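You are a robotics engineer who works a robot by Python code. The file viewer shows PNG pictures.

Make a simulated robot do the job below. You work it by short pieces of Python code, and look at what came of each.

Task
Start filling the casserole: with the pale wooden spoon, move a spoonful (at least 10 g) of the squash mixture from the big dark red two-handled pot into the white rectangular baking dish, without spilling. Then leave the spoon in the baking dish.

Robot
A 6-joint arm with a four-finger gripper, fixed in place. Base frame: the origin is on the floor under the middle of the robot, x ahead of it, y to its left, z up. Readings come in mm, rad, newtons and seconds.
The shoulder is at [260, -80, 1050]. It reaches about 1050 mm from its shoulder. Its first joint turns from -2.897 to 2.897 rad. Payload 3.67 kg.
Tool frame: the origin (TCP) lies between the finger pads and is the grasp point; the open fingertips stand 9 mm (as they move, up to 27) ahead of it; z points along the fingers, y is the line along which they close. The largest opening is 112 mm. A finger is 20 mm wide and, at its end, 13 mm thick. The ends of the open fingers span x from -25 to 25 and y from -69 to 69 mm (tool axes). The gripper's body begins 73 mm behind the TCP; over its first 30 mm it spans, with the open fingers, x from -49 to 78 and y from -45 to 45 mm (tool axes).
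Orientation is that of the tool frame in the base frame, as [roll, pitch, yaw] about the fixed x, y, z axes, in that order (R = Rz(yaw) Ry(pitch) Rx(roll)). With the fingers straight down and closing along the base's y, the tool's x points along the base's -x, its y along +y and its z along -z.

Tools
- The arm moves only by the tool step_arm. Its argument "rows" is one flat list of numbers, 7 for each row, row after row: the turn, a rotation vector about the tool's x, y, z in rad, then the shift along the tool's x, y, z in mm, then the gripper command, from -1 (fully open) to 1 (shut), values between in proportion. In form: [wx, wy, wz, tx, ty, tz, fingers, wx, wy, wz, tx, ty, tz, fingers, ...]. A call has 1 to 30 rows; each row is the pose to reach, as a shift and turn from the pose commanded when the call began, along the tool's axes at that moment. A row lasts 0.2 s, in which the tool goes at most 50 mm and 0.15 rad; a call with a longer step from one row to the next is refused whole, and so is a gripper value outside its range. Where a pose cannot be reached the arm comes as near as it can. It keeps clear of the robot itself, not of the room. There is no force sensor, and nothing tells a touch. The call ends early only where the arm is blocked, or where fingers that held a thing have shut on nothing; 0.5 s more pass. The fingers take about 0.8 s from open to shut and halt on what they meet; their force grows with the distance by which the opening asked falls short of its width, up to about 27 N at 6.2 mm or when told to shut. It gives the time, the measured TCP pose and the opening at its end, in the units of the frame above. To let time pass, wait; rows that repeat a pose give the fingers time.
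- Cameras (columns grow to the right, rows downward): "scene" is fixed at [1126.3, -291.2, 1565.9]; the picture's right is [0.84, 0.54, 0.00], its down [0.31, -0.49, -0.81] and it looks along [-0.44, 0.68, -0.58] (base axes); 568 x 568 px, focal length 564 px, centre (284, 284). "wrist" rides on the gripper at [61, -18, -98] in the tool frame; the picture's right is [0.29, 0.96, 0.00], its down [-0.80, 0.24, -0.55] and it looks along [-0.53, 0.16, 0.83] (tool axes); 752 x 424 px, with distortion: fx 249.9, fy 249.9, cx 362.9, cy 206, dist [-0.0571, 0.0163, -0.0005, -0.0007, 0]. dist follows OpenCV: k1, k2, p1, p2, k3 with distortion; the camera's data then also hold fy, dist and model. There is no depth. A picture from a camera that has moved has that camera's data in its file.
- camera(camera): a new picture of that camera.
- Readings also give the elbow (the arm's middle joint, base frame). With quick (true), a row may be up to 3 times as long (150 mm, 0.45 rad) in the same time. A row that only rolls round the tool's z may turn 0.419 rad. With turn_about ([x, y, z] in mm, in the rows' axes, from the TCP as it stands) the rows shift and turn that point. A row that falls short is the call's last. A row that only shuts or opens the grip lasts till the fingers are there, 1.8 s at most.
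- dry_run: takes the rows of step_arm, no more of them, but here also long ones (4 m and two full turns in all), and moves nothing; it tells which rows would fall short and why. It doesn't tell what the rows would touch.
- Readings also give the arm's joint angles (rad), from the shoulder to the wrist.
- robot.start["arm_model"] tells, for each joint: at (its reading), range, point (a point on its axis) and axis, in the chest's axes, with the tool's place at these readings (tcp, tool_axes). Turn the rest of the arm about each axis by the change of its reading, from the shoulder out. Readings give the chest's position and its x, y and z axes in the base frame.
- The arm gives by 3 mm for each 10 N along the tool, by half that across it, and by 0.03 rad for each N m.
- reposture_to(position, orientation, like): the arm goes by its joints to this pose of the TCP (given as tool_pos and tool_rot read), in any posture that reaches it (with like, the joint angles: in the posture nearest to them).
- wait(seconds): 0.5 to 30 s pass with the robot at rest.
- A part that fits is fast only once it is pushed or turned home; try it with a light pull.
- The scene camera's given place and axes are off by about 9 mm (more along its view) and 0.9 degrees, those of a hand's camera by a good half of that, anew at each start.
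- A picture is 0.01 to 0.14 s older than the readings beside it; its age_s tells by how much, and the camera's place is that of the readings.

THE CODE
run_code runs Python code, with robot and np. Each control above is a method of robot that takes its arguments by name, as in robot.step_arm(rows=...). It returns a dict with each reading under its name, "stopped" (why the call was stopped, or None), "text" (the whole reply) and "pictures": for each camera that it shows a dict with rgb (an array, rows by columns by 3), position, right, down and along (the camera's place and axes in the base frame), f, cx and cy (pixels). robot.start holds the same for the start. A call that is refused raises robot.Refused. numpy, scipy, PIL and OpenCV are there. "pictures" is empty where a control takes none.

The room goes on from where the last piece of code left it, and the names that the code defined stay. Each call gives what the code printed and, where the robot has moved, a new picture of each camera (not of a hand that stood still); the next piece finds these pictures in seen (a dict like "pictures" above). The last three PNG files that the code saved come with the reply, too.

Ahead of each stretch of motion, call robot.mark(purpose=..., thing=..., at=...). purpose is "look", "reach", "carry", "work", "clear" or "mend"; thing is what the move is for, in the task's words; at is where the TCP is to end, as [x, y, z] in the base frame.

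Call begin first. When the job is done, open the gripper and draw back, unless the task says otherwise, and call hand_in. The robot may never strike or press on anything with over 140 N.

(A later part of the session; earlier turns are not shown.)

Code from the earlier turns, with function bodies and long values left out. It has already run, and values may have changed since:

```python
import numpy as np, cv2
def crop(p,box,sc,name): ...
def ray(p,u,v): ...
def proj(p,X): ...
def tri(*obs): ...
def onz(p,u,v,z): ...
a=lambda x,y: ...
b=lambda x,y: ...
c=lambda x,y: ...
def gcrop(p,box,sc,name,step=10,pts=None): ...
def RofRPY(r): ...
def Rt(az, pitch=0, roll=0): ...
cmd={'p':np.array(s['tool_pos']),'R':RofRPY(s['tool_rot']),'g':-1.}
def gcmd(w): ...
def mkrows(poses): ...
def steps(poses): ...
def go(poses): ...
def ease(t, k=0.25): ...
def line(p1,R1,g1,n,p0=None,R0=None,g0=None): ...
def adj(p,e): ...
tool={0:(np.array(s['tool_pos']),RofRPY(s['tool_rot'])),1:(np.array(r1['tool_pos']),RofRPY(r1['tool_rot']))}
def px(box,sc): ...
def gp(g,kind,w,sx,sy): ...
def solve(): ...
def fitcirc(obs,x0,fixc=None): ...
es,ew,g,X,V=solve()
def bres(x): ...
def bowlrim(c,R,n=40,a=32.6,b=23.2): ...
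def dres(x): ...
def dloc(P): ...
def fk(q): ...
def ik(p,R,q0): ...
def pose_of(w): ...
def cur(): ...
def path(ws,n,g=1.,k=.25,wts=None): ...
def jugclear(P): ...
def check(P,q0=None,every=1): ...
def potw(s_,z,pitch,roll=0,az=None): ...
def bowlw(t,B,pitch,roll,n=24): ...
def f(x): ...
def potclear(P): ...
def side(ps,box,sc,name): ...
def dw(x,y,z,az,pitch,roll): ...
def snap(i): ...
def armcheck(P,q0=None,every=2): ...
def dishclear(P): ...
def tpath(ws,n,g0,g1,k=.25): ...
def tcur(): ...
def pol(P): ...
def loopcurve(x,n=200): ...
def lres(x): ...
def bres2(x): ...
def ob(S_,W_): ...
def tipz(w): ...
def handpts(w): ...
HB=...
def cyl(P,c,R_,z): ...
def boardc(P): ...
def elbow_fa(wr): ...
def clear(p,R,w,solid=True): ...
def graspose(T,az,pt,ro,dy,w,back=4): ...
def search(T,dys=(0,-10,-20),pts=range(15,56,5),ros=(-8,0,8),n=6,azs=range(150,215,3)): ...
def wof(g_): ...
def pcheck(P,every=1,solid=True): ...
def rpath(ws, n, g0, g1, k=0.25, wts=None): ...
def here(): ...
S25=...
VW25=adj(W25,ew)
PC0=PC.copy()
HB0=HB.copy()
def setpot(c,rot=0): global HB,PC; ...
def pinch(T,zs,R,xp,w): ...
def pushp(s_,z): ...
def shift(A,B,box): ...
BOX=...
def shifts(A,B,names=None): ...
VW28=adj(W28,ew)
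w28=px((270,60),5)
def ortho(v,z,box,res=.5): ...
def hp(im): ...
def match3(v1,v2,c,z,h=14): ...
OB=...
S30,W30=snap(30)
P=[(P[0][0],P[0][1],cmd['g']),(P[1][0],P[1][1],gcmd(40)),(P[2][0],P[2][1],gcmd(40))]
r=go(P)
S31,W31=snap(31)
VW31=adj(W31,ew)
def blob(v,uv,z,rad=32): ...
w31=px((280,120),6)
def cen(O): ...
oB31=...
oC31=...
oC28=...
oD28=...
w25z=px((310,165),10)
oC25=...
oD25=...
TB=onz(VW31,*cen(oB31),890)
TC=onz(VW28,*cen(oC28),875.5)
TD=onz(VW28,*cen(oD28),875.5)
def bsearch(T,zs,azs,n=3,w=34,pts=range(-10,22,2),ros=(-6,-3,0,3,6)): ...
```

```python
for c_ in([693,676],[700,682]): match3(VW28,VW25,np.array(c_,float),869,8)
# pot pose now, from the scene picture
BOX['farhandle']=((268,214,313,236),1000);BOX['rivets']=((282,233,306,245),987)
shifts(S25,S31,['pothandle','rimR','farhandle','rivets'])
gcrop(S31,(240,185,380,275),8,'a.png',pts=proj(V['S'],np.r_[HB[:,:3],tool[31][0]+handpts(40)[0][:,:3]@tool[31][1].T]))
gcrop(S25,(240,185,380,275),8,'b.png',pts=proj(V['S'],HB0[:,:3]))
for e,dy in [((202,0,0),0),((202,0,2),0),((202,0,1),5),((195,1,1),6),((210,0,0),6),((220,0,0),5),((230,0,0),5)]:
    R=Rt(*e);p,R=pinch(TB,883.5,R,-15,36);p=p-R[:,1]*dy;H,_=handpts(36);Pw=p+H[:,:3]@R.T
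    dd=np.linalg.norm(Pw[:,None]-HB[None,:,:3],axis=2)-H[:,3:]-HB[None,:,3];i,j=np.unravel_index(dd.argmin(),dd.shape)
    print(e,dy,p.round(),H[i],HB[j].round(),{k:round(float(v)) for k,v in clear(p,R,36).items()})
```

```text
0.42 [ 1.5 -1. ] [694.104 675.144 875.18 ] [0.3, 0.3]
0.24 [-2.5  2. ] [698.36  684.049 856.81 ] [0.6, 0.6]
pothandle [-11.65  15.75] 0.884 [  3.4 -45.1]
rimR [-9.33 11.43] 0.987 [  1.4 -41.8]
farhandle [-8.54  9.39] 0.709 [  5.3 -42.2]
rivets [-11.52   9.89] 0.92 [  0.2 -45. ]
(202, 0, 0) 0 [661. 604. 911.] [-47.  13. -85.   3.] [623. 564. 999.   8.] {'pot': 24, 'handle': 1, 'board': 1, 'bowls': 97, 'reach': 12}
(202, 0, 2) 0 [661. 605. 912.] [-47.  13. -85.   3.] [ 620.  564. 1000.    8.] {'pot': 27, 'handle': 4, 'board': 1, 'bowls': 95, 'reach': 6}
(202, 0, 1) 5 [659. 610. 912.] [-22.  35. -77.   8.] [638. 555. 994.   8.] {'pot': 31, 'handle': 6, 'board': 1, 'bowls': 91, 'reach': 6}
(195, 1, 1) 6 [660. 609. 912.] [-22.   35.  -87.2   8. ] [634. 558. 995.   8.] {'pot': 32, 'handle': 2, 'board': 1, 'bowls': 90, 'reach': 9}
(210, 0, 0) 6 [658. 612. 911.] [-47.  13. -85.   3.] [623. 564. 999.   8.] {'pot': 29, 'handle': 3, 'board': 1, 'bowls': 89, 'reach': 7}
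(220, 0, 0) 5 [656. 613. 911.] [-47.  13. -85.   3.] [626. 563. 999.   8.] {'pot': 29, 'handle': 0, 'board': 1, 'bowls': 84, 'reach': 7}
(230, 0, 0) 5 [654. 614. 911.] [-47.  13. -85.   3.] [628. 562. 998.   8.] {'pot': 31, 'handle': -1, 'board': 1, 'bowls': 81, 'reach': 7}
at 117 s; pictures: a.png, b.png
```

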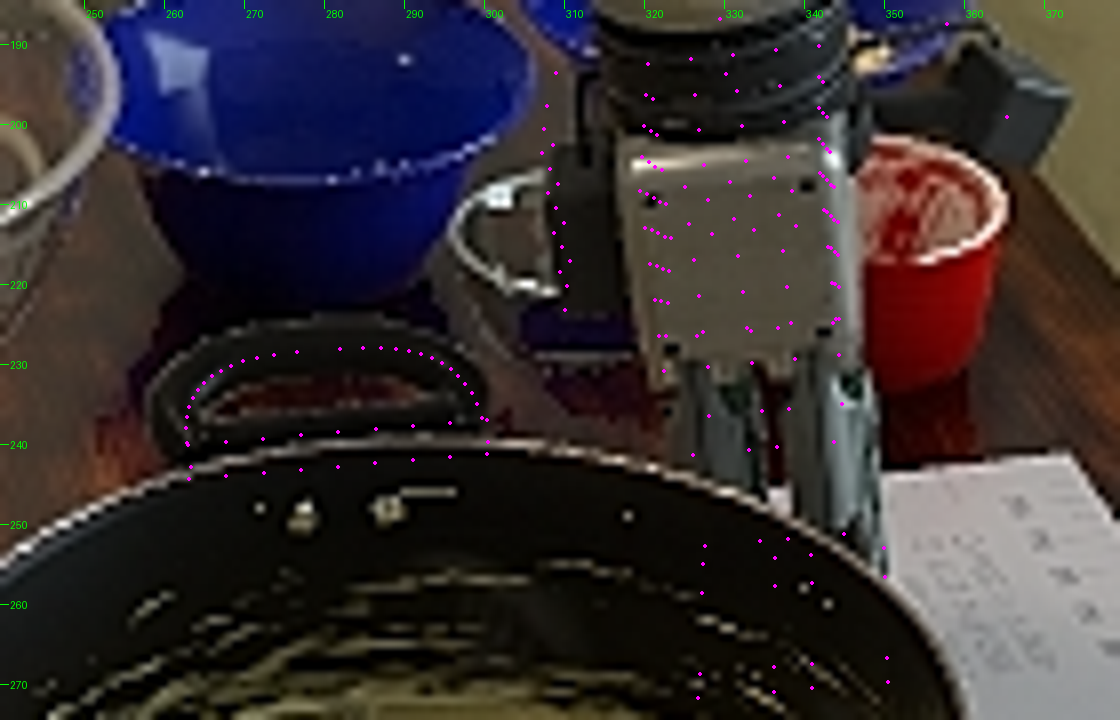

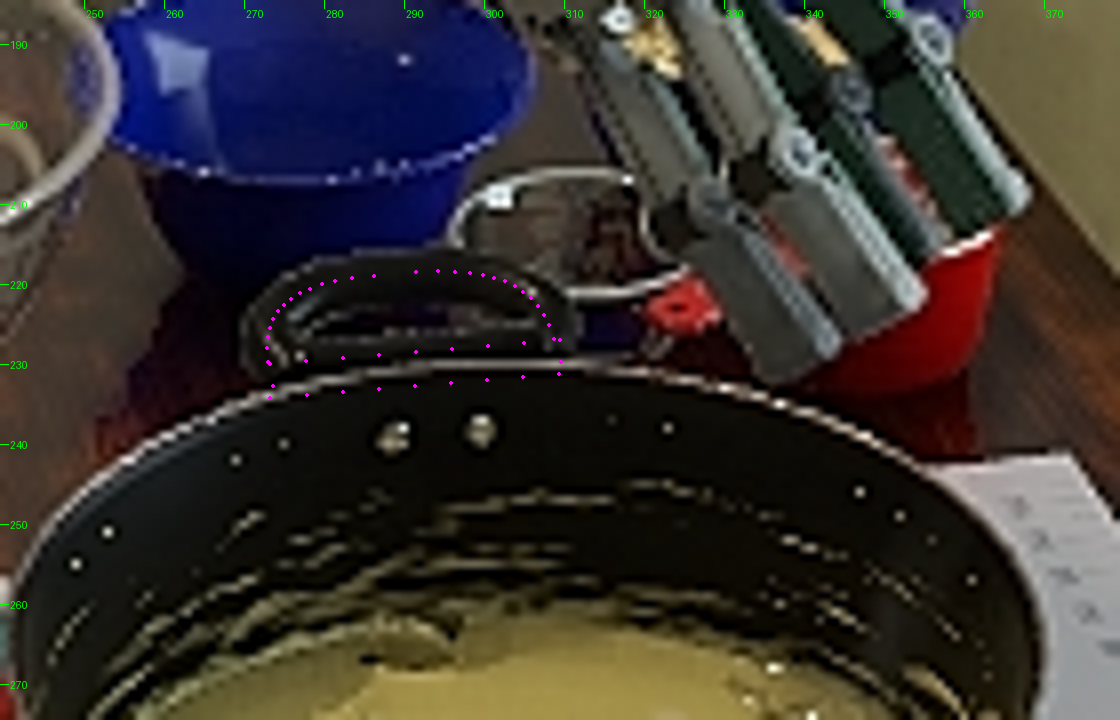

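```python
setpot(PC0+[1.8,-44.5],.7);off=np.array([-.8,-2.,1.8])
TB=onz(VW31,*cen(oB31),891.5)
p,R=pinch(TB,883.,Rt(210,0,1.2),-15,36);p=p-R[:,1]*3;print(p,clear(p,R,40))
P=rpath([here(),(p+[5,0,15],Rt(210,2,.5)),(p,R)],7,gcmd(40),gcmd(40))
m=pcheck(P);d=robot.dry_run(rows=mkrows(P));print(d['text'])
if m['handle']>4 and 'every row' in d['text']:
    robot.mark(purpose='mend',thing='stray piece of squash on the board',at=[float(x) for x in p])
    r=go(P);S32,W32=snap(32);VW=adj(W32,ew);p_,R_=tool[32];print((TB-p_)@R_)
    gcrop(W32,(280,140,420,280),7,'a.png',pts=proj(VW,np.array([p_+R_@[x,-2.3,19] for x in(-25,-15,-5)])));gcrop(S32,(240,185,380,275),8,'b.png')
```

```text
[659.797 610.183 911.145] {'pot': np.float64(27.633901097874116), 'handle': np.float64(4.2429382433514835), 'board': np.float64(0.35189632777519364), 'bowls': np.float64(88.44300639595619), 'reach': np.float64(5.066014066888783)}
0 [688. 623. 935.] [-1.13  1.21  0.    0.45 -0.09  1.36 -2.47] {'pot': 30, 'handle': 22, 'board': 22, 'bowls': 94, 'reach': 8}
1 [680. 618. 934.] [-1.13  1.2   0.    0.48 -0.07  1.37 -2.5 ] {'pot': 27, 'handle': 17, 'board': 21, 'bowls': 95, 'reach': 10}
2 [673. 613. 932.] [-1.13  1.19  0.    0.49 -0.05  1.4  -2.52] {'pot': 24, 'handle': 12, 'board': 19, 'bowls': 96, 'reach': 11}
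3 [667. 610. 928.] [-1.13  1.21  0.    0.47 -0.03  1.43 -2.53] {'pot': 24, 'handle': 8, 'board': 16, 'bowls': 94, 'reach': 10}
4 [663. 610. 923.] [-1.13  1.24  0.    0.42 -0.02  1.48 -2.53] {'pot': 26, 'handle': 5, 'board': 11, 'bowls': 91, 'reach': 8}
5 [660. 610. 914.] [-1.14  1.28  0.    0.36 -0.02  1.51 -2.53] {'pot': 27, 'handle': 4, 'board': 3, 'bowls': 89, 'reach': 6}
6 [660. 610. 911.] [-1.14  1.29  0.    0.34 -0.02  1.52 -2.53] {'pot': 28, 'handle': 4, 'board': 0, 'bowls': 88, 'reach': 5}
min {'pot': 24.1, 'handle': 3.8, 'board': 0.4, 'bowls': 88.4, 'reach': 5.1} steps [9.348 0.039]
every row is in reach
at 117 s; pictures: scene, wrist
```

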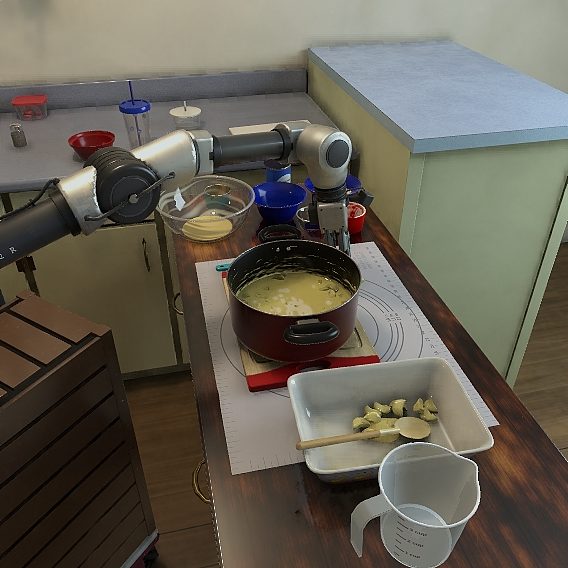

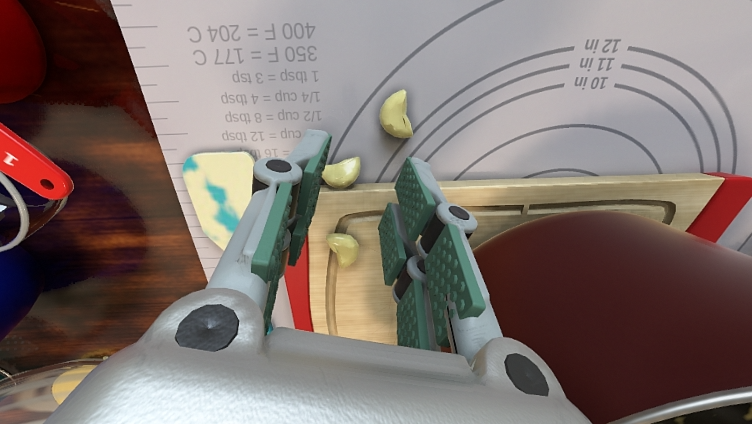

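```python
p,R=pinch(TB,883.,Rt(206,0,1.2),-15,36);p=p-R[:,1]*3
P=rpath([here(),(p+[5,0,15],Rt(206,2,.8)),(p,R)],7,gcmd(40),gcmd(40))
m=pcheck(P,3);d=robot.dry_run(rows=mkrows(P));print(d['text'])
if m['handle']>4 and 'every row' in d['text']:
    robot.mark(purpose='mend',thing='stray piece of squash on the board',at=[float(x) for x in p])
    r=go(P);S32,W32=snap(32);VW=adj(W32,ew);p_,R_=tool[32];print(p,(TB-p_)@R_)
    gcrop(W32,(280,140,420,280),7,'a.png',pts=proj(VW,np.array([p_+R_@[x,-2.3,19] for x in(-25,-15,-5)])));gcrop(S32,(240,185,380,275),8,'b.png')
```

```text
0 [688. 623. 935.] [-1.13  1.22  0.    0.45 -0.09  1.36 -2.46] {'pot': 30, 'handle': 22, 'board': 22, 'bowls': 94, 'reach': 8}
3 [667. 610. 928.] [-1.13  1.21  0.    0.46 -0.04  1.44 -2.46] {'pot': 25, 'handle': 9, 'board': 16, 'bowls': 95, 'reach': 9}
6 [660. 609. 911.] [-1.13  1.29  0.    0.35 -0.02  1.52 -2.46] {'pot': 28, 'handle': 6, 'board': 0, 'bowls': 90, 'reach': 5}
min {'pot': 24.8, 'handle': 5.1, 'board': 0.4, 'bowls': 89.8, 'reach': 5.3} steps [9.542 0.037]
every row is in reach
t: 118.9
tool_pos: [660.2, 610.2, 913.3]
tool_rot: [3.12, -0.003, 0.453]
width: 39.8
joint angles: [-1.138, 1.281, 0.0, 0.346, -0.017, 1.525, -2.457]
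elbow: [436.5, 298.1, 1134.0]
joints allow a turn about the tool's z of: [5.411, -0.524]
chest position: [262.8, 0.2, 1049.3]
chest axes: [[1.0, 0.0, -0.0014], [0.0, 1.0, -0.0015], [0.0014, 0.0015, 1.0]]
stopped None err [-0.963 -1.098  3.955] [ 0.001 -0.003 -0.001]
[660.363 609.298 911.145] [-15.313   1.626  21.794]
at 119 s; pictures: scene, wrist, a.png, b.png
```

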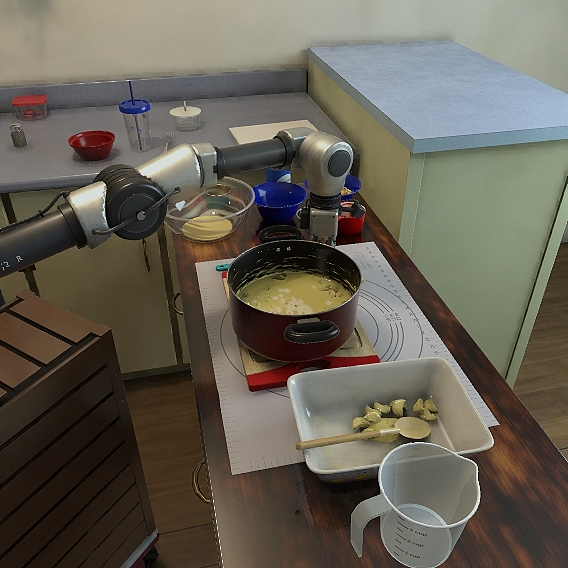

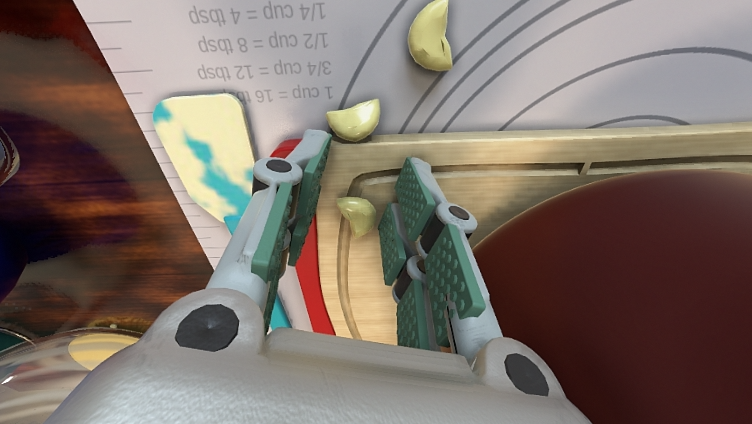

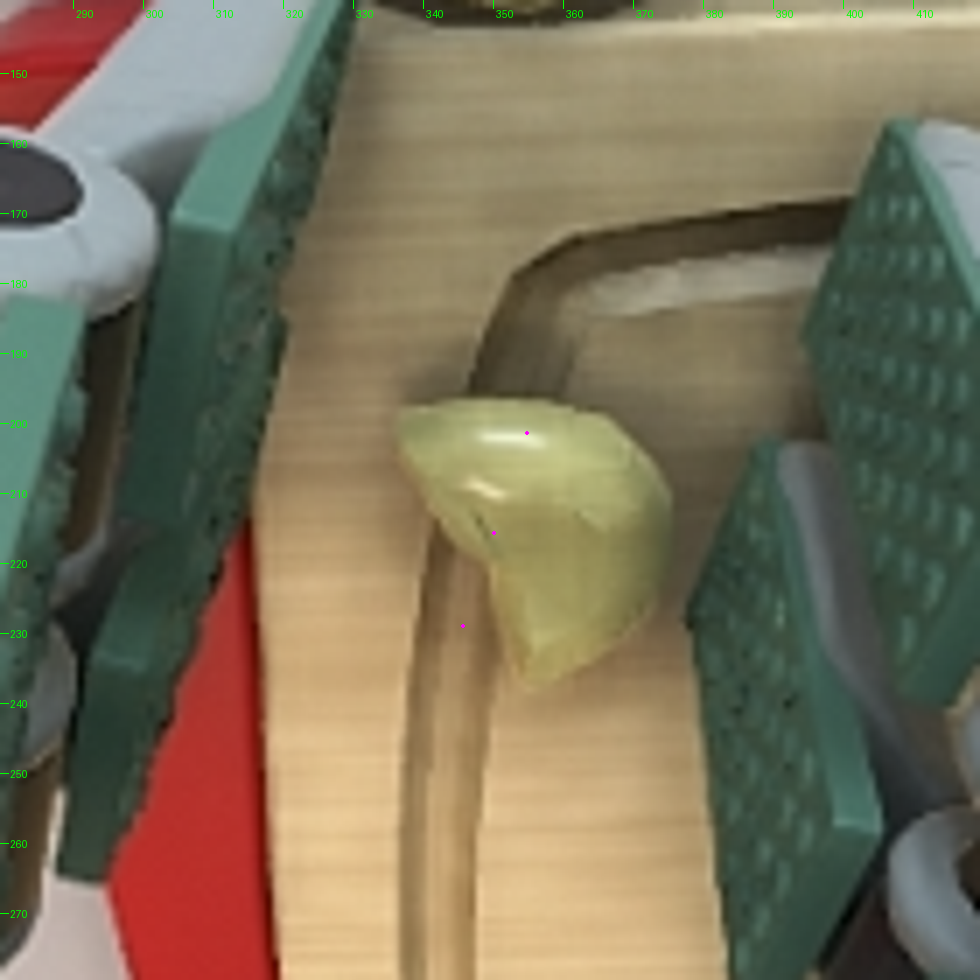

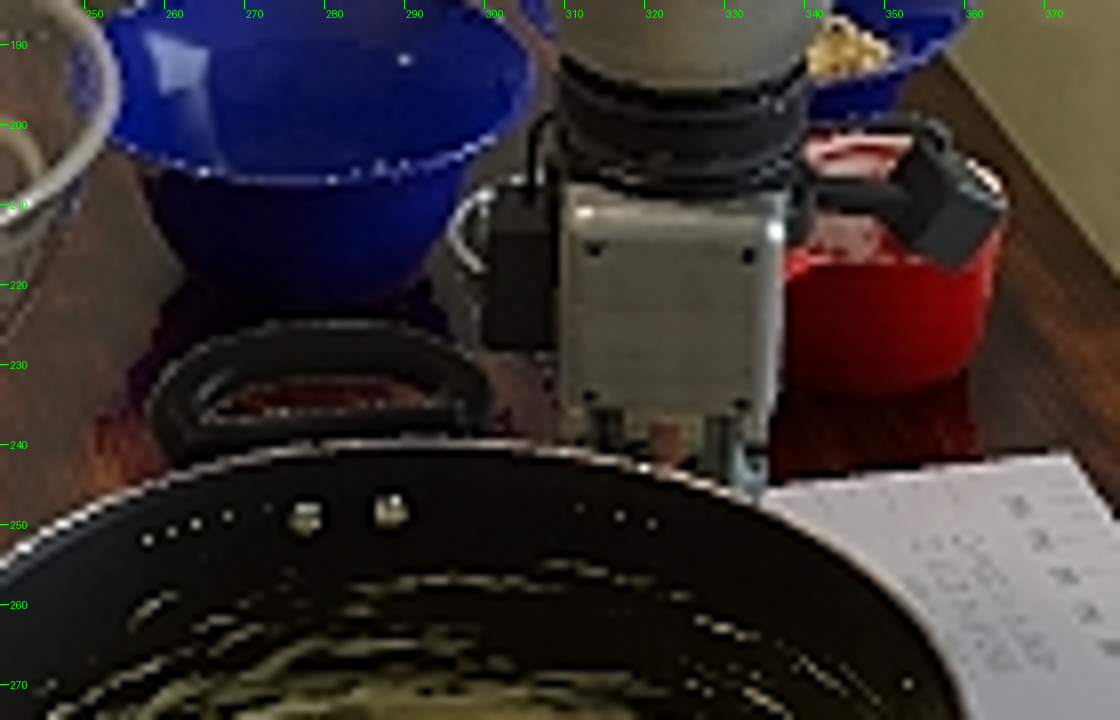

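```python
r=go([(cmd['p']+[0,0,1.5],cmd['R'],gcmd(24)),(cmd['p']+[0,0,1.5],cmd['R'],gcmd(8))]);S33,W33=snap(33);gcrop(W33,(280,140,420,280),7,'a.png')
```

```text
t: 119.8
tool_pos: [660.3, 610.5, 913.0]
tool_rot: [3.127, 0.002, 0.454]
width: 10.8
joint angles: [-1.138, 1.283, 0.0, 0.34, -0.012, 1.527, -2.457]
elbow: [435.2, 299.9, 1132.3]
joints allow a turn about the tool's z of: [5.411, -0.524]
chest position: [262.6, 0.3, 1049.3]
chest axes: [[1.0, 0.0001, -0.0013], [-0.0001, 1.0, -0.0016], [0.0013, 0.0016, 1.0]]
stopped None err [-0.863 -0.798  2.155] [0.005 0.005 0.   ]
at 120 s; pictures: scene, wrist, a.png
```

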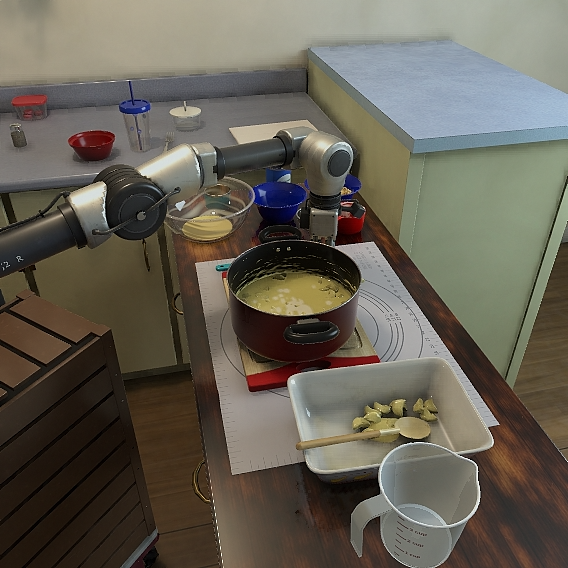

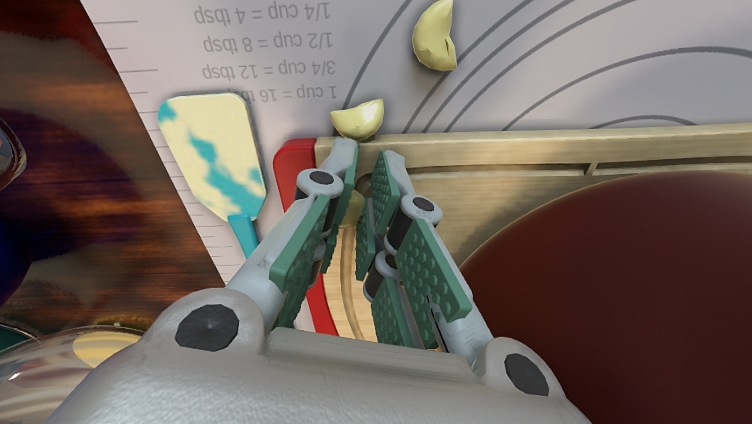

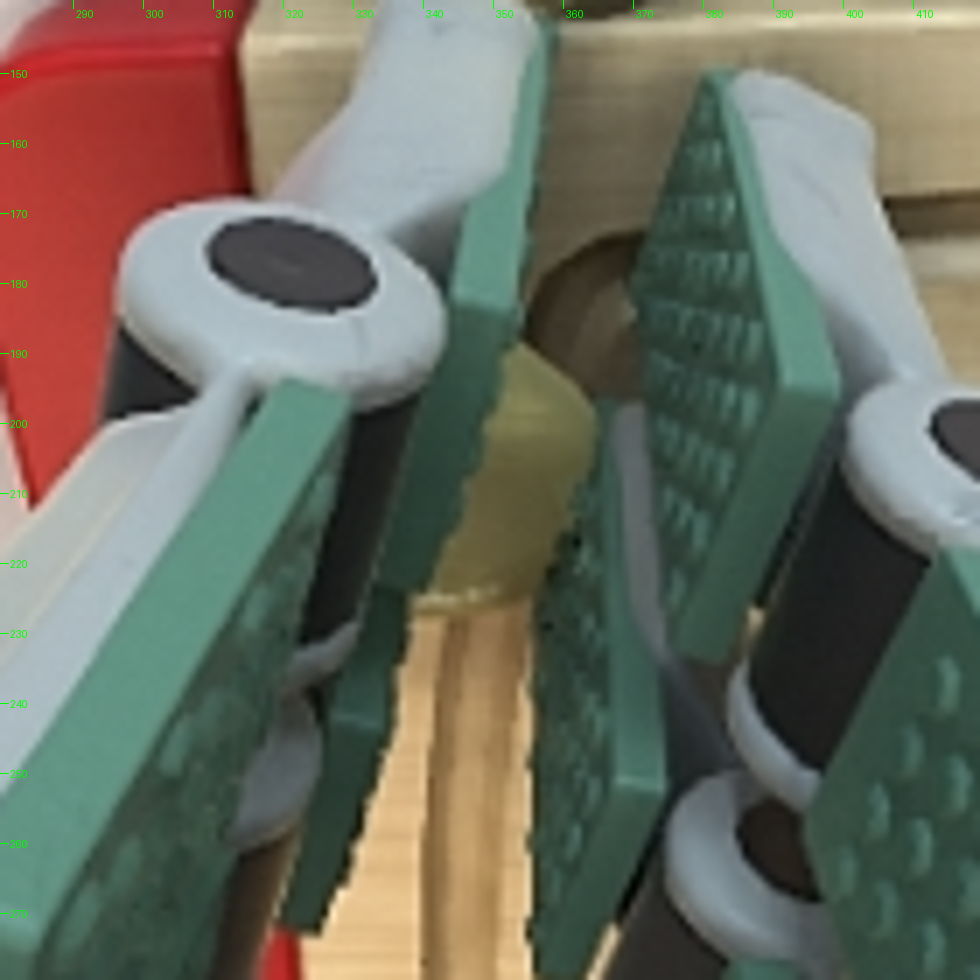

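```python
off=np.array([-1,-1.3,1.2])
P=rpath([here(),([667,609,934],Rt(206,3,.5))],4,cmd['g'],cmd['g']);pcheck(P,2)
robot.mark(purpose='mend',thing='stray piece of squash back into the pot',at=[705,470,995])
r=go(P);S34,W34=snap(34);gcrop(W34,(280,140,420,280),6,'a.png')
def topot(az,pts):
    return rpath([here()]+pts+[([700,510,1062],Rt(az,10)),([705,470,995],Rt(az,6))],15,cmd['g'],cmd['g'])
if r['width']>9.5:
    P=topot(216,[([680,600,990],Rt(208,8)),([692,572,1058],Rt(212,13))]);m=pcheck(P,2,False);d=robot.dry_run(rows=mkrows(P));print(d['text'])
    if min(m.values())>4 and 'every row' in d['text']:
        r=go(P);S35,W35=snap(35);gcrop(W35,(280,140,420,280),6,'b.png')
```

```text
0 [661. 610. 916.] [-1.14  1.27  0.    0.36 -0.02  1.51 -2.46] {'pot': 28, 'handle': 5, 'board': 6, 'bowls': 106, 'reach': 6}
2 [666. 609. 930.] [-1.13  1.21  0.    0.47 -0.04  1.44 -2.46] {'pot': 25, 'handle': 10, 'board': 20, 'bowls': 111, 'reach': 10}
3 [667. 609. 934.] [-1.13  1.19  0.    0.49 -0.04  1.43 -2.46] {'pot': 24, 'handle': 12, 'board': 23, 'bowls': 112, 'reach': 11}
min {'pot': 24.2, 'handle': 5.5, 'board': 6.0, 'bowls': 106.2, 'reach': 5.7} steps [7.672 0.018]
t: 121.1
tool_pos: [666.8, 609.6, 933.4]
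tool_rot: [3.132, -0.05, 0.454]
width: 10.8
joint angles: [-1.136, 1.185, 0.0, 0.499, -0.04, 1.424, -2.452]
elbow: [432.4, 290.4, 1175.6]
joints allow a turn about the tool's z of: [5.411, -0.524]
chest position: [262.8, 0.3, 1049.3]
chest axes: [[1.0, 0.0, -0.0014], [0.0, 1.0, -0.0016], [0.0014, 0.0016, 1.0]]
stopped None err [-1.2 -0.7  0.6] [-0.002  0.002  0.   ]
0 [668. 609. 937.] [-1.13  1.18  0.    0.5  -0.04  1.42 -2.46] {'pot': 25, 'handle': 14, 'board': 26, 'bowls': 114, 'reach': 11}
2 [674. 606. 962.] [-1.13  1.12  0.    0.57 -0.06  1.38 -2.47] {'pot': 30, 'handle': 22, 'board': 51, 'bowls': 126, 'reach': 16}
4 [ 683.  596. 1009.] [-1.12  1.01  0.    0.68 -0.1   1.31 -2.5 ] {'pot': 32, 'handle': 34, 'board': 96, 'bowls': 149, 'reach': 24}
6 [ 691.  576. 1056.] [-1.11  0.89  0.    0.81 -0.12  1.25 -2.55] {'pot': 25, 'handle': 42, 'board': 141, 'bowls': 189, 'reach': 37}
8 [ 698.  531. 1061.] [-1.07  0.78  0.    0.99 -0.1   1.19 -2.66] {'pot': 26, 'handle': 42, 'board': 148, 'bowls': 229, 'reach': 62}
10 [ 702.  493. 1052.] [-1.03  0.72  0.    1.11 -0.06  1.17 -2.72] {'pot': 28, 'handle': 61, 'board': 139, 'bowls': 256, 'reach': 83}
12 [ 705.  474. 1012.] [-1.    0.73  0.    1.2  -0.05  1.1  -2.75] {'pot': 30, 'handle': 69, 'board': 100, 'bowls': 260, 'reach': 100}
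14 [705. 470. 995.] [-1.    0.74  0.    1.22 -0.04  1.08 -2.75] {'pot': 34, 'handle': 67, 'board': 83, 'bowls': 260, 'reach': 104}
min {'pot': 23.5, 'handle': 14.1, 'board': 26.4, 'bowls': 113.8, 'reach': 11.4} steps [29.268  0.043]
every row is in reach
t: 124.9
tool_pos: [703.7, 469.1, 993.3]
tool_rot: [-3.14, -0.11, 0.63]
width: 9.5
joint angles: [-1.004, 0.731, 0.0, 1.243, -0.044, 1.065, -2.747]
elbow: [427.1, 183.4, 1338.9]
joints allow a turn about the tool's z of: [5.76, -0.175]
chest position: [262.8, -0.2, 1049.3]
chest axes: [[1.0, -0.0001, -0.0015], [0.0001, 1.0, -0.0012], [0.0015, 0.0012, 1.0]]
stopped None err [-2.3 -2.2 -0.5] [ 0.004 -0.003  0.002]
at 125 s; pictures: scene, wrist, a.png, b.png
```

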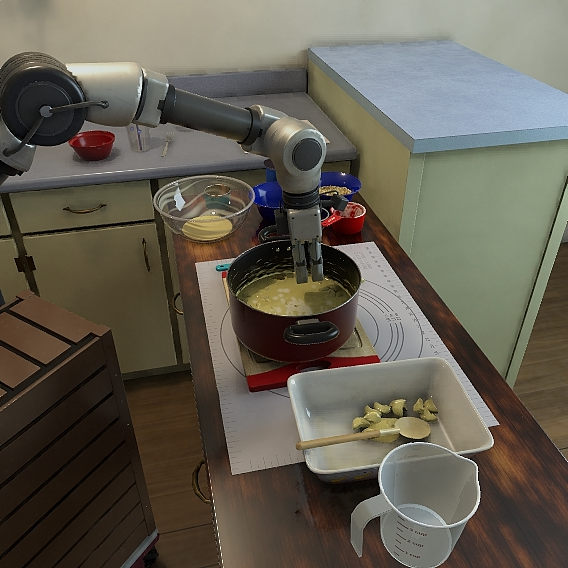

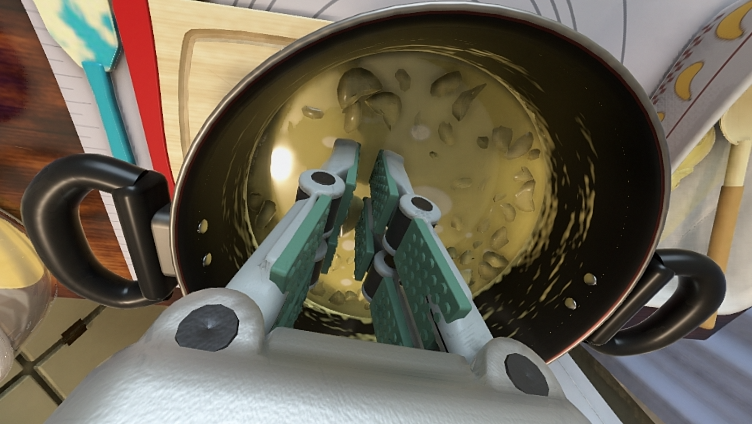

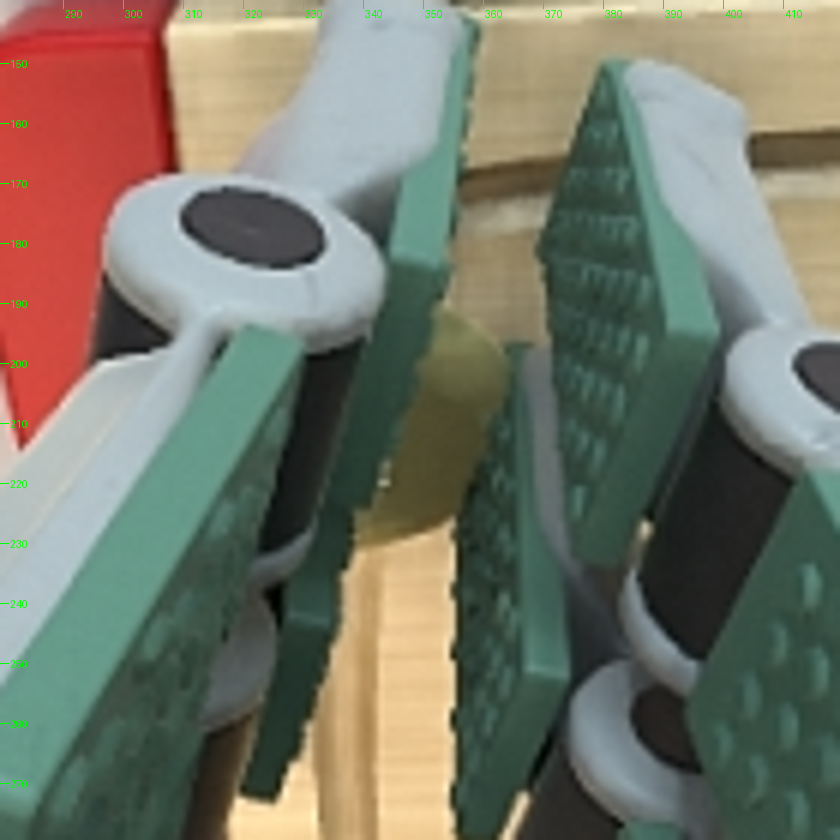

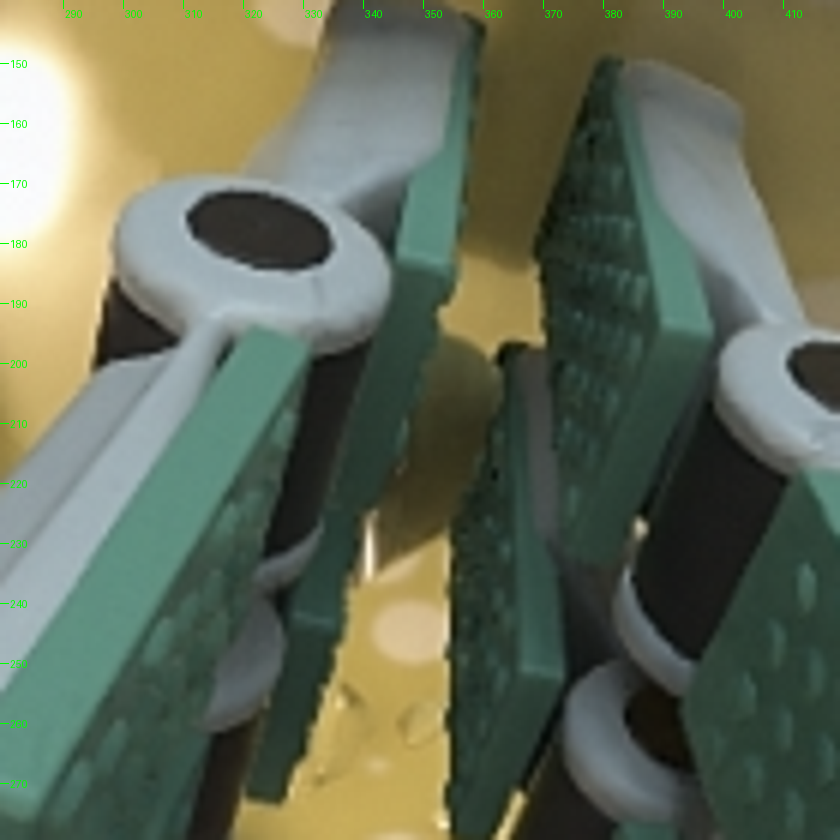

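```python
r=go([(cmd['p'],cmd['R'],gcmd(40))]);S36,W36=snap(36);gcrop(W36,(280,140,420,280),5,'a.png')
TD=np.array([736,636.8,877.]);pD,RD=pinch(TD,870.5,Rt(224,17.5),-16,36);print(pD)
P=rpath([here(),([708,495,1060],Rt(218,10)),([722,580,1058],Rt(221,19)),([738,628,985],Rt(224,20)),(pD+[0,0,20],RD)],16,cmd['g'],cmd['g'])
m=pcheck(P,3,False);d=robot.dry_run(rows=mkrows(P));print(d['text'])
if min(m.values())>5 and 'every row' in d['text']:
    robot.mark(purpose='mend',thing='stray piece of squash on the mat',at=[float(x) for x in pD])
    r=go(P);S37,W37=snap(37);VW37=adj(W37,ew);gcrop(W37,(280,130,420,290),6,'b.png',pts=proj(VW37,np.array([TD,TC])))
```

```text
t: 128.7
tool_pos: [704.1, 468.8, 993.4]
tool_rot: [-3.14, -0.109, 0.63]
width: 39.4
joint angles: [-1.002, 0.731, 0.0, 1.241, -0.044, 1.066, -2.747]
elbow: [425.9, 185.1, 1343.8]
joints allow a turn about the tool's z of: [5.76, -0.175]
chest position: [262.9, -0.2, 1049.2]
chest axes: [[1.0, 0.0, -0.0015], [0.0, 1.0, -0.0012], [0.0015, 0.0012, 1.0]]
stopped None err [-1.9 -2.5 -0.4] [ 0.004 -0.003  0.002]
[743.383 640.732 904.387]
0 [705. 470. 999.] [-1.    0.74  0.    1.22 -0.04  1.08 -2.75] {'pot': 22, 'handle': 52, 'board': 87, 'bowls': 245, 'reach': 103}
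3 [ 707.  486. 1054.] [-1.01  0.71  0.    1.12 -0.06  1.16 -2.76] {'pot': 26, 'handle': 55, 'board': 140, 'bowls': 249, 'reach': 85}
6 [ 717.  553. 1059.] [-1.06  0.8   0.    0.98 -0.12  1.09 -2.73] {'pot': 21, 'handle': 49, 'board': 143, 'bowls': 205, 'reach': 60}
9 [ 731.  611. 1027.] [-1.08  0.99  0.    0.72 -0.12  1.12 -2.77] {'pot': 39, 'handle': 81, 'board': 110, 'bowls': 155, 'reach': 27}
12 [741. 637. 954.] [-1.09  1.16  0.    0.55 -0.11  1.12 -2.79] {'pot': 35, 'handle': 56, 'board': 51, 'bowls': 125, 'reach': 13}
15 [743. 641. 924.] [-1.08  1.26  0.    0.41 -0.1   1.18 -2.8 ] {'pot': 34, 'handle': 54, 'board': 40, 'bowls': 118, 'reach': 7}
min {'pot': 16.2, 'handle': 42.3, 'board': 39.9, 'bowls': 118.3, 'reach': 6.6} steps [30.227  0.06 ]
every row is in reach
t: 132.8
tool_pos: [744.5, 641.6, 924.6]
tool_rot: [-3.139, -0.308, 0.765]
width: 39.4
joint angles: [-1.086, 1.244, 0.0, 0.44, -0.103, 1.164, -2.794]
elbow: [451.4, 287.2, 1147.6]
joints allow a turn about the tool's z of: [5.76, -0.175]
chest position: [262.9, 0.3, 1049.2]
chest axes: [[1.0, 0.0, -0.0015], [0.0, 1.0, -0.0016], [0.0015, 0.0016, 1.0]]
stopped None err [ 0.117 -0.432  1.413] [ 0.004 -0.    -0.002]
at 133 s; pictures: scene, wrist, a.png, b.png
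```

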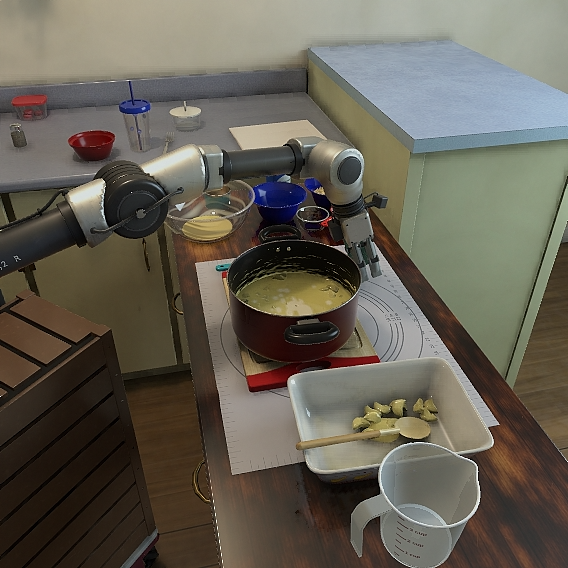

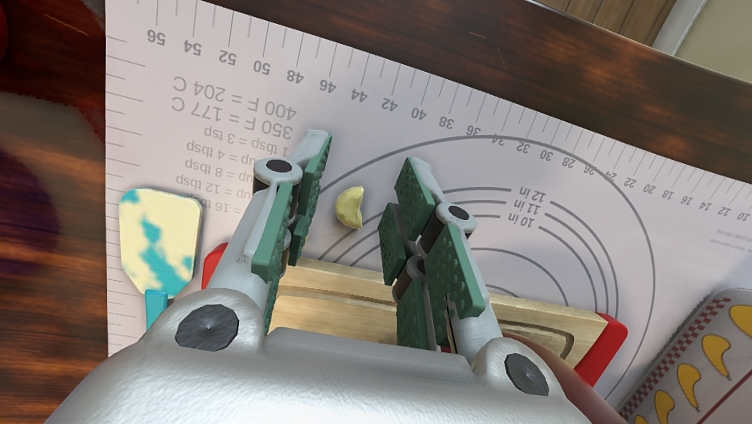

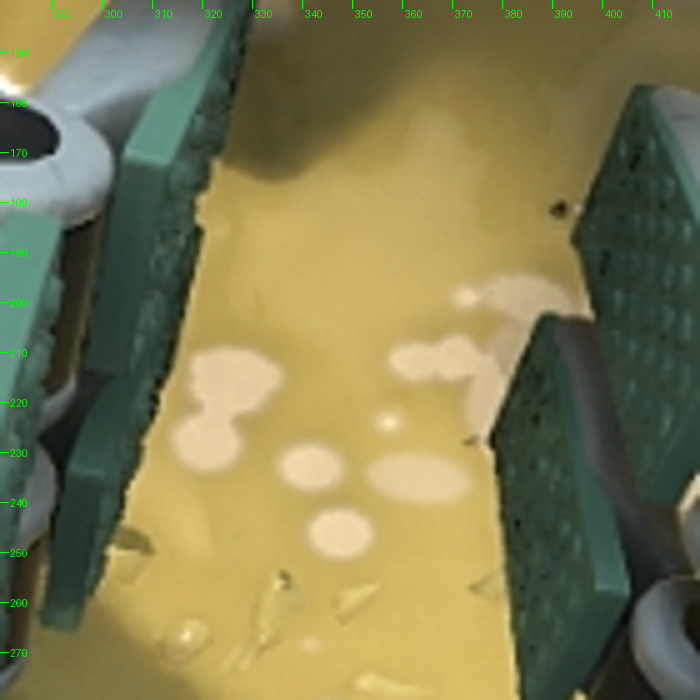

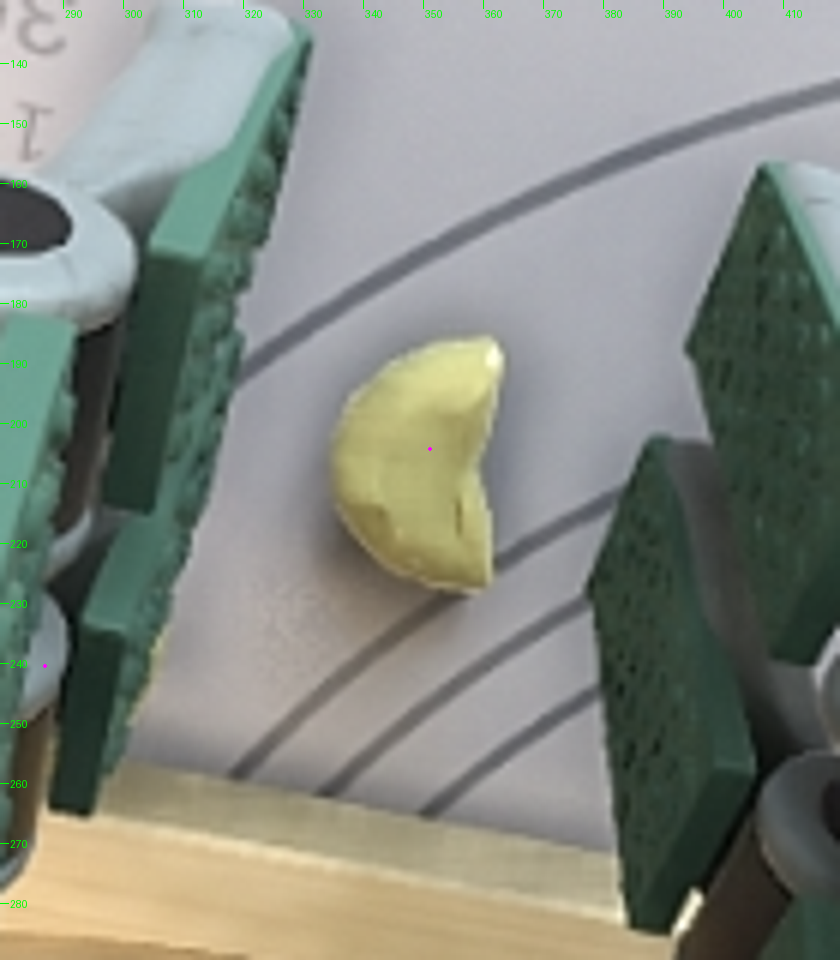

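```python
off=np.array([0,-.6,1.4])
TD=onz(VW37,349.5,207,877);pD,RD=pinch(TD,870.3,Rt(224,17.5),-16,36);print(TD,pD)
P=line(pD-off,RD,gcmd(36),4);P+=[(P[-1][0],RD,gcmd(7.5))]
r=go(P);S38,W38=snap(38);gcrop(W38,(280,140,420,280),6,'a.png')
if r['width']>8.8:
    robot.mark(purpose='mend',thing='stray piece of squash back into the pot',at=[705,470,995])
    r=go(line(cmd['p']+[-2,-3,20],RD,cmd['g'],3));S39,W39=snap(39);gcrop(W39,(280,140,420,280),6,'b.png');gcrop(S39,(330,230,400,300),10,'c.png')
```

```text
[734.116 635.839 877.   ] [741.499 639.771 904.187]
t: 134.9
tool_pos: [741.5, 640.0, 905.4]
tool_rot: [-3.141, -0.308, 0.765]
width: 9.4
joint angles: [-1.087, 1.222, 0.0, 0.539, -0.108, 1.089, -2.782]
elbow: [450.0, 284.4, 1159.4]
joints allow a turn about the tool's z of: [5.76, -0.175]
chest position: [262.8, 0.3, 1049.3]
chest axes: [[1.0, 0.0, -0.0015], [0.0, 1.0, -0.0016], [0.0015, 0.0016, 1.0]]
stopped None err [ 0.001 -0.371  2.613] [ 0.002 -0.001 -0.003]
t: 135.9
tool_pos: [738.5, 637.5, 923.5]
tool_rot: [-3.141, -0.308, 0.765]
width: 8.4
joint angles: [-1.091, 1.19, 0.0, 0.553, -0.108, 1.107, -2.78]
elbow: [448.4, 283.8, 1166.8]
joints allow a turn about the tool's z of: [5.76, -0.175]
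chest position: [262.9, 0.3, 1049.2]
chest axes: [[1.0, 0.0, -0.0015], [0.0, 1.0, -0.0016], [0.0015, 0.0016, 1.0]]
stopped None err [-0.999  0.129  0.713] [ 0.002 -0.001 -0.003]
at 136 s; pictures: scene, wrist, a.png, b.png, c.png
```

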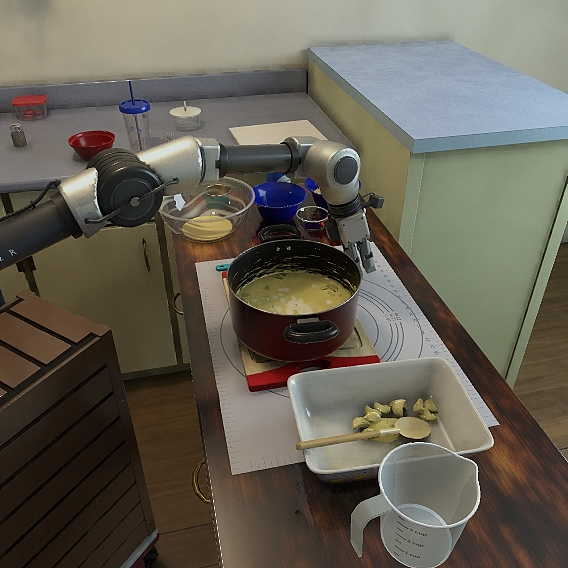

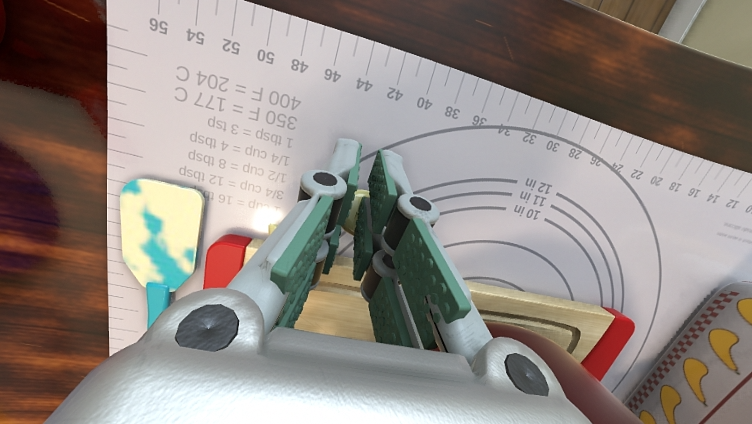

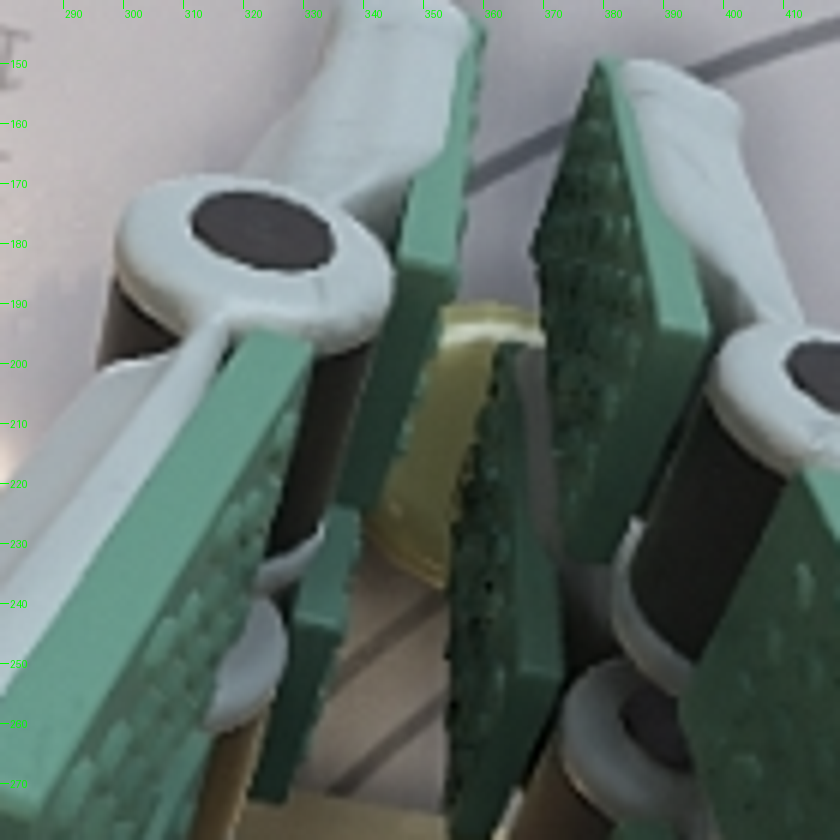

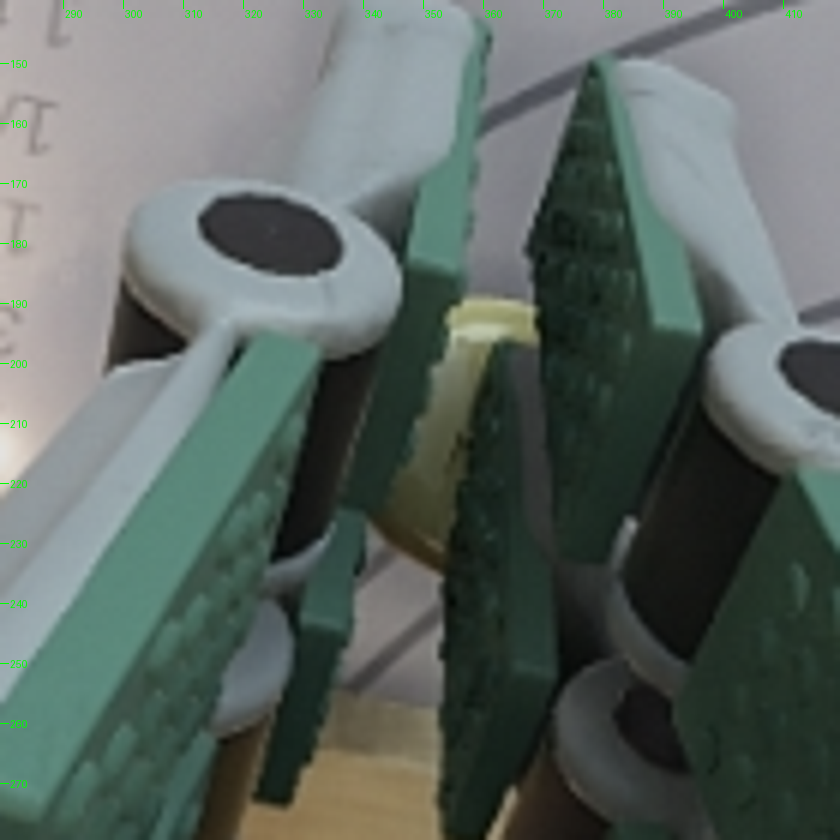

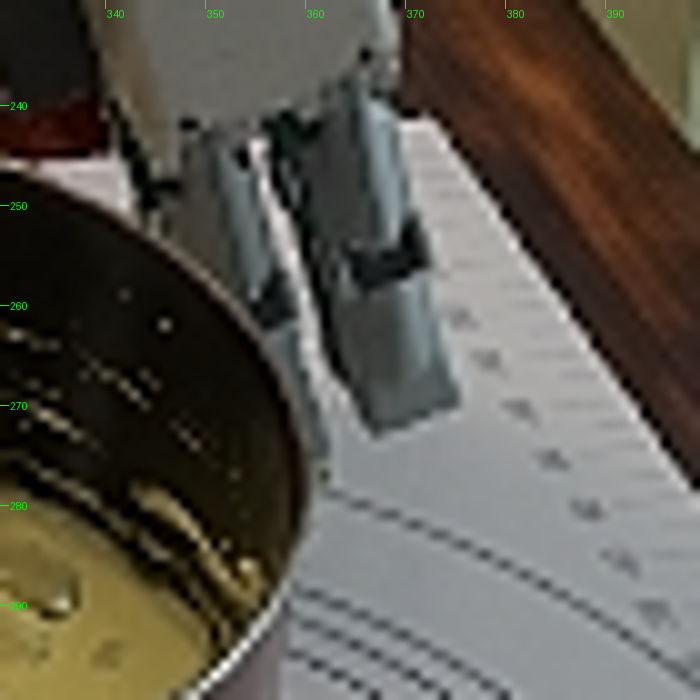

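```python
S40,W40=snap(40);gcrop(W40,(280,140,420,280),6,'a.png',pts=proj(adj(W40,ew),np.array([TD])))
print(robot.camera(camera='wrist').keys())
```

```text
dict_keys(['stopped', 'text', 'taken', 'pictures'])
at 139 s; pictures: a.png
```

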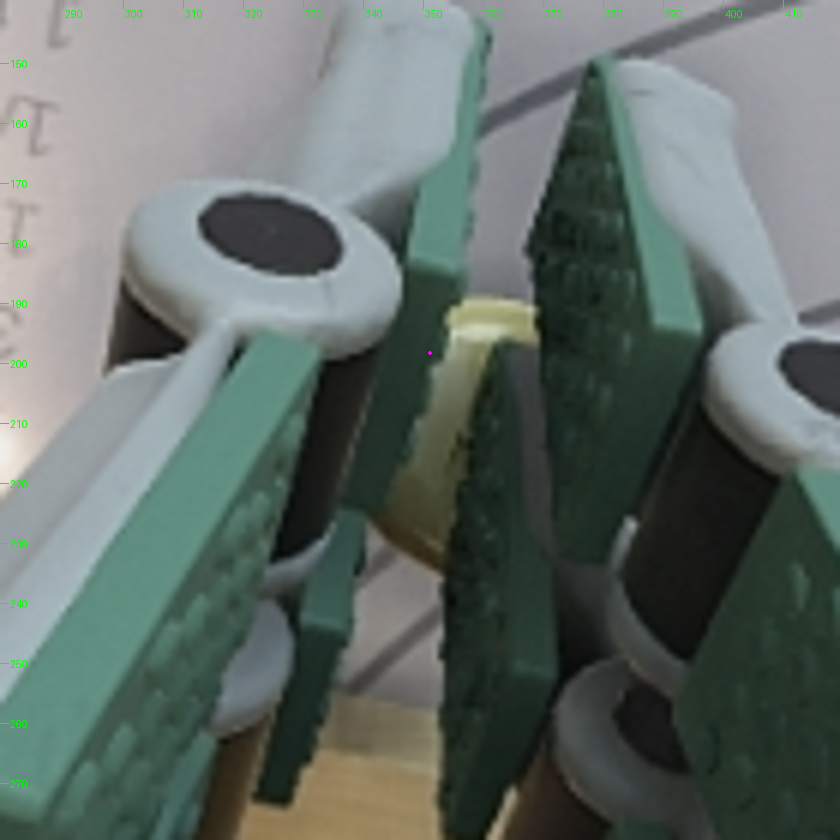

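```python
off=np.array([-1,-1,.8])
P=rpath([here(),([733,618,990],Rt(224,19)),([720,572,1060],Rt(222,17)),([712,505,1062],Rt(220,10)),([712,462,995],Rt(220,6))],16,cmd['g'],cmd['g'])
m=pcheck(P,3,False);d=robot.dry_run(rows=mkrows(P));print(d['text'])
if min(m.values())>5 and 'every row' in d['text']:
    r=go(P);S41,W41=snap(41);gcrop(W41,(280,140,420,280),6,'a.png');gcrop(S41,(280,230,400,310),8,'b.png')
```

```text
0 [738. 636. 927.] [-1.09  1.19  0.    0.55 -0.11  1.11 -2.79] {'pot': 29, 'handle': 48, 'board': 34, 'bowls': 134, 'reach': 14}
3 [735. 624. 973.] [-1.09  1.08  0.    0.67 -0.11  1.08 -2.79] {'pot': 35, 'handle': 54, 'board': 61, 'bowls': 149, 'reach': 23}
6 [ 724.  591. 1047.] [-1.08  0.92  0.    0.78 -0.11  1.14 -2.78] {'pot': 31, 'handle': 71, 'board': 131, 'bowls': 189, 'reach': 34}
9 [ 713.  524. 1062.] [-1.04  0.77  0.    1.   -0.07  1.17 -2.79] {'pot': 28, 'handle': 56, 'board': 148, 'bowls': 241, 'reach': 64}
12 [ 712.  473. 1030.] [-0.99  0.73  0.    1.16 -0.04  1.14 -2.83] {'pot': 29, 'handle': 78, 'board': 118, 'bowls': 267, 'reach': 92}
15 [712. 462. 995.] [-0.98  0.74  0.    1.23 -0.03  1.07 -2.84] {'pot': 41, 'handle': 79, 'board': 83, 'bowls': 269, 'reach': 106}
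min {'pot': 23.0, 'handle': 48.2, 'board': 34.2, 'bowls': 134.2, 'reach': 13.6} steps [28.922  0.057]
every row is in reach
t: 144.8
tool_pos: [710.5, 513.5, 1063.0]
tool_rot: [-3.139, -0.196, 0.705]
width: 7.9
joint angles: [-1.033, 0.749, 0.0, 1.038, -0.066, 1.169, -2.794]
elbow: [422.9, 194.4, 1334.8]
joints allow a turn about the tool's z of: [5.76, -0.175]
chest position: [262.8, -0.1, 1049.3]
chest axes: [[1.0, 0.0003, -0.0015], [-0.0003, 1.0, -0.0012], [0.0015, 0.0012, 1.0]]
stopped in row 11: the held thing left the tool; the commanded pose is now the measured one
stopped stopped in row 11: the held thing left the tool; the commanded pose is now the measured one err [-2.5 50.5 68.8] [ 0.061 -0.068  0.007]
at 145 s; pictures: scene, wrist, a.png, b.png
```

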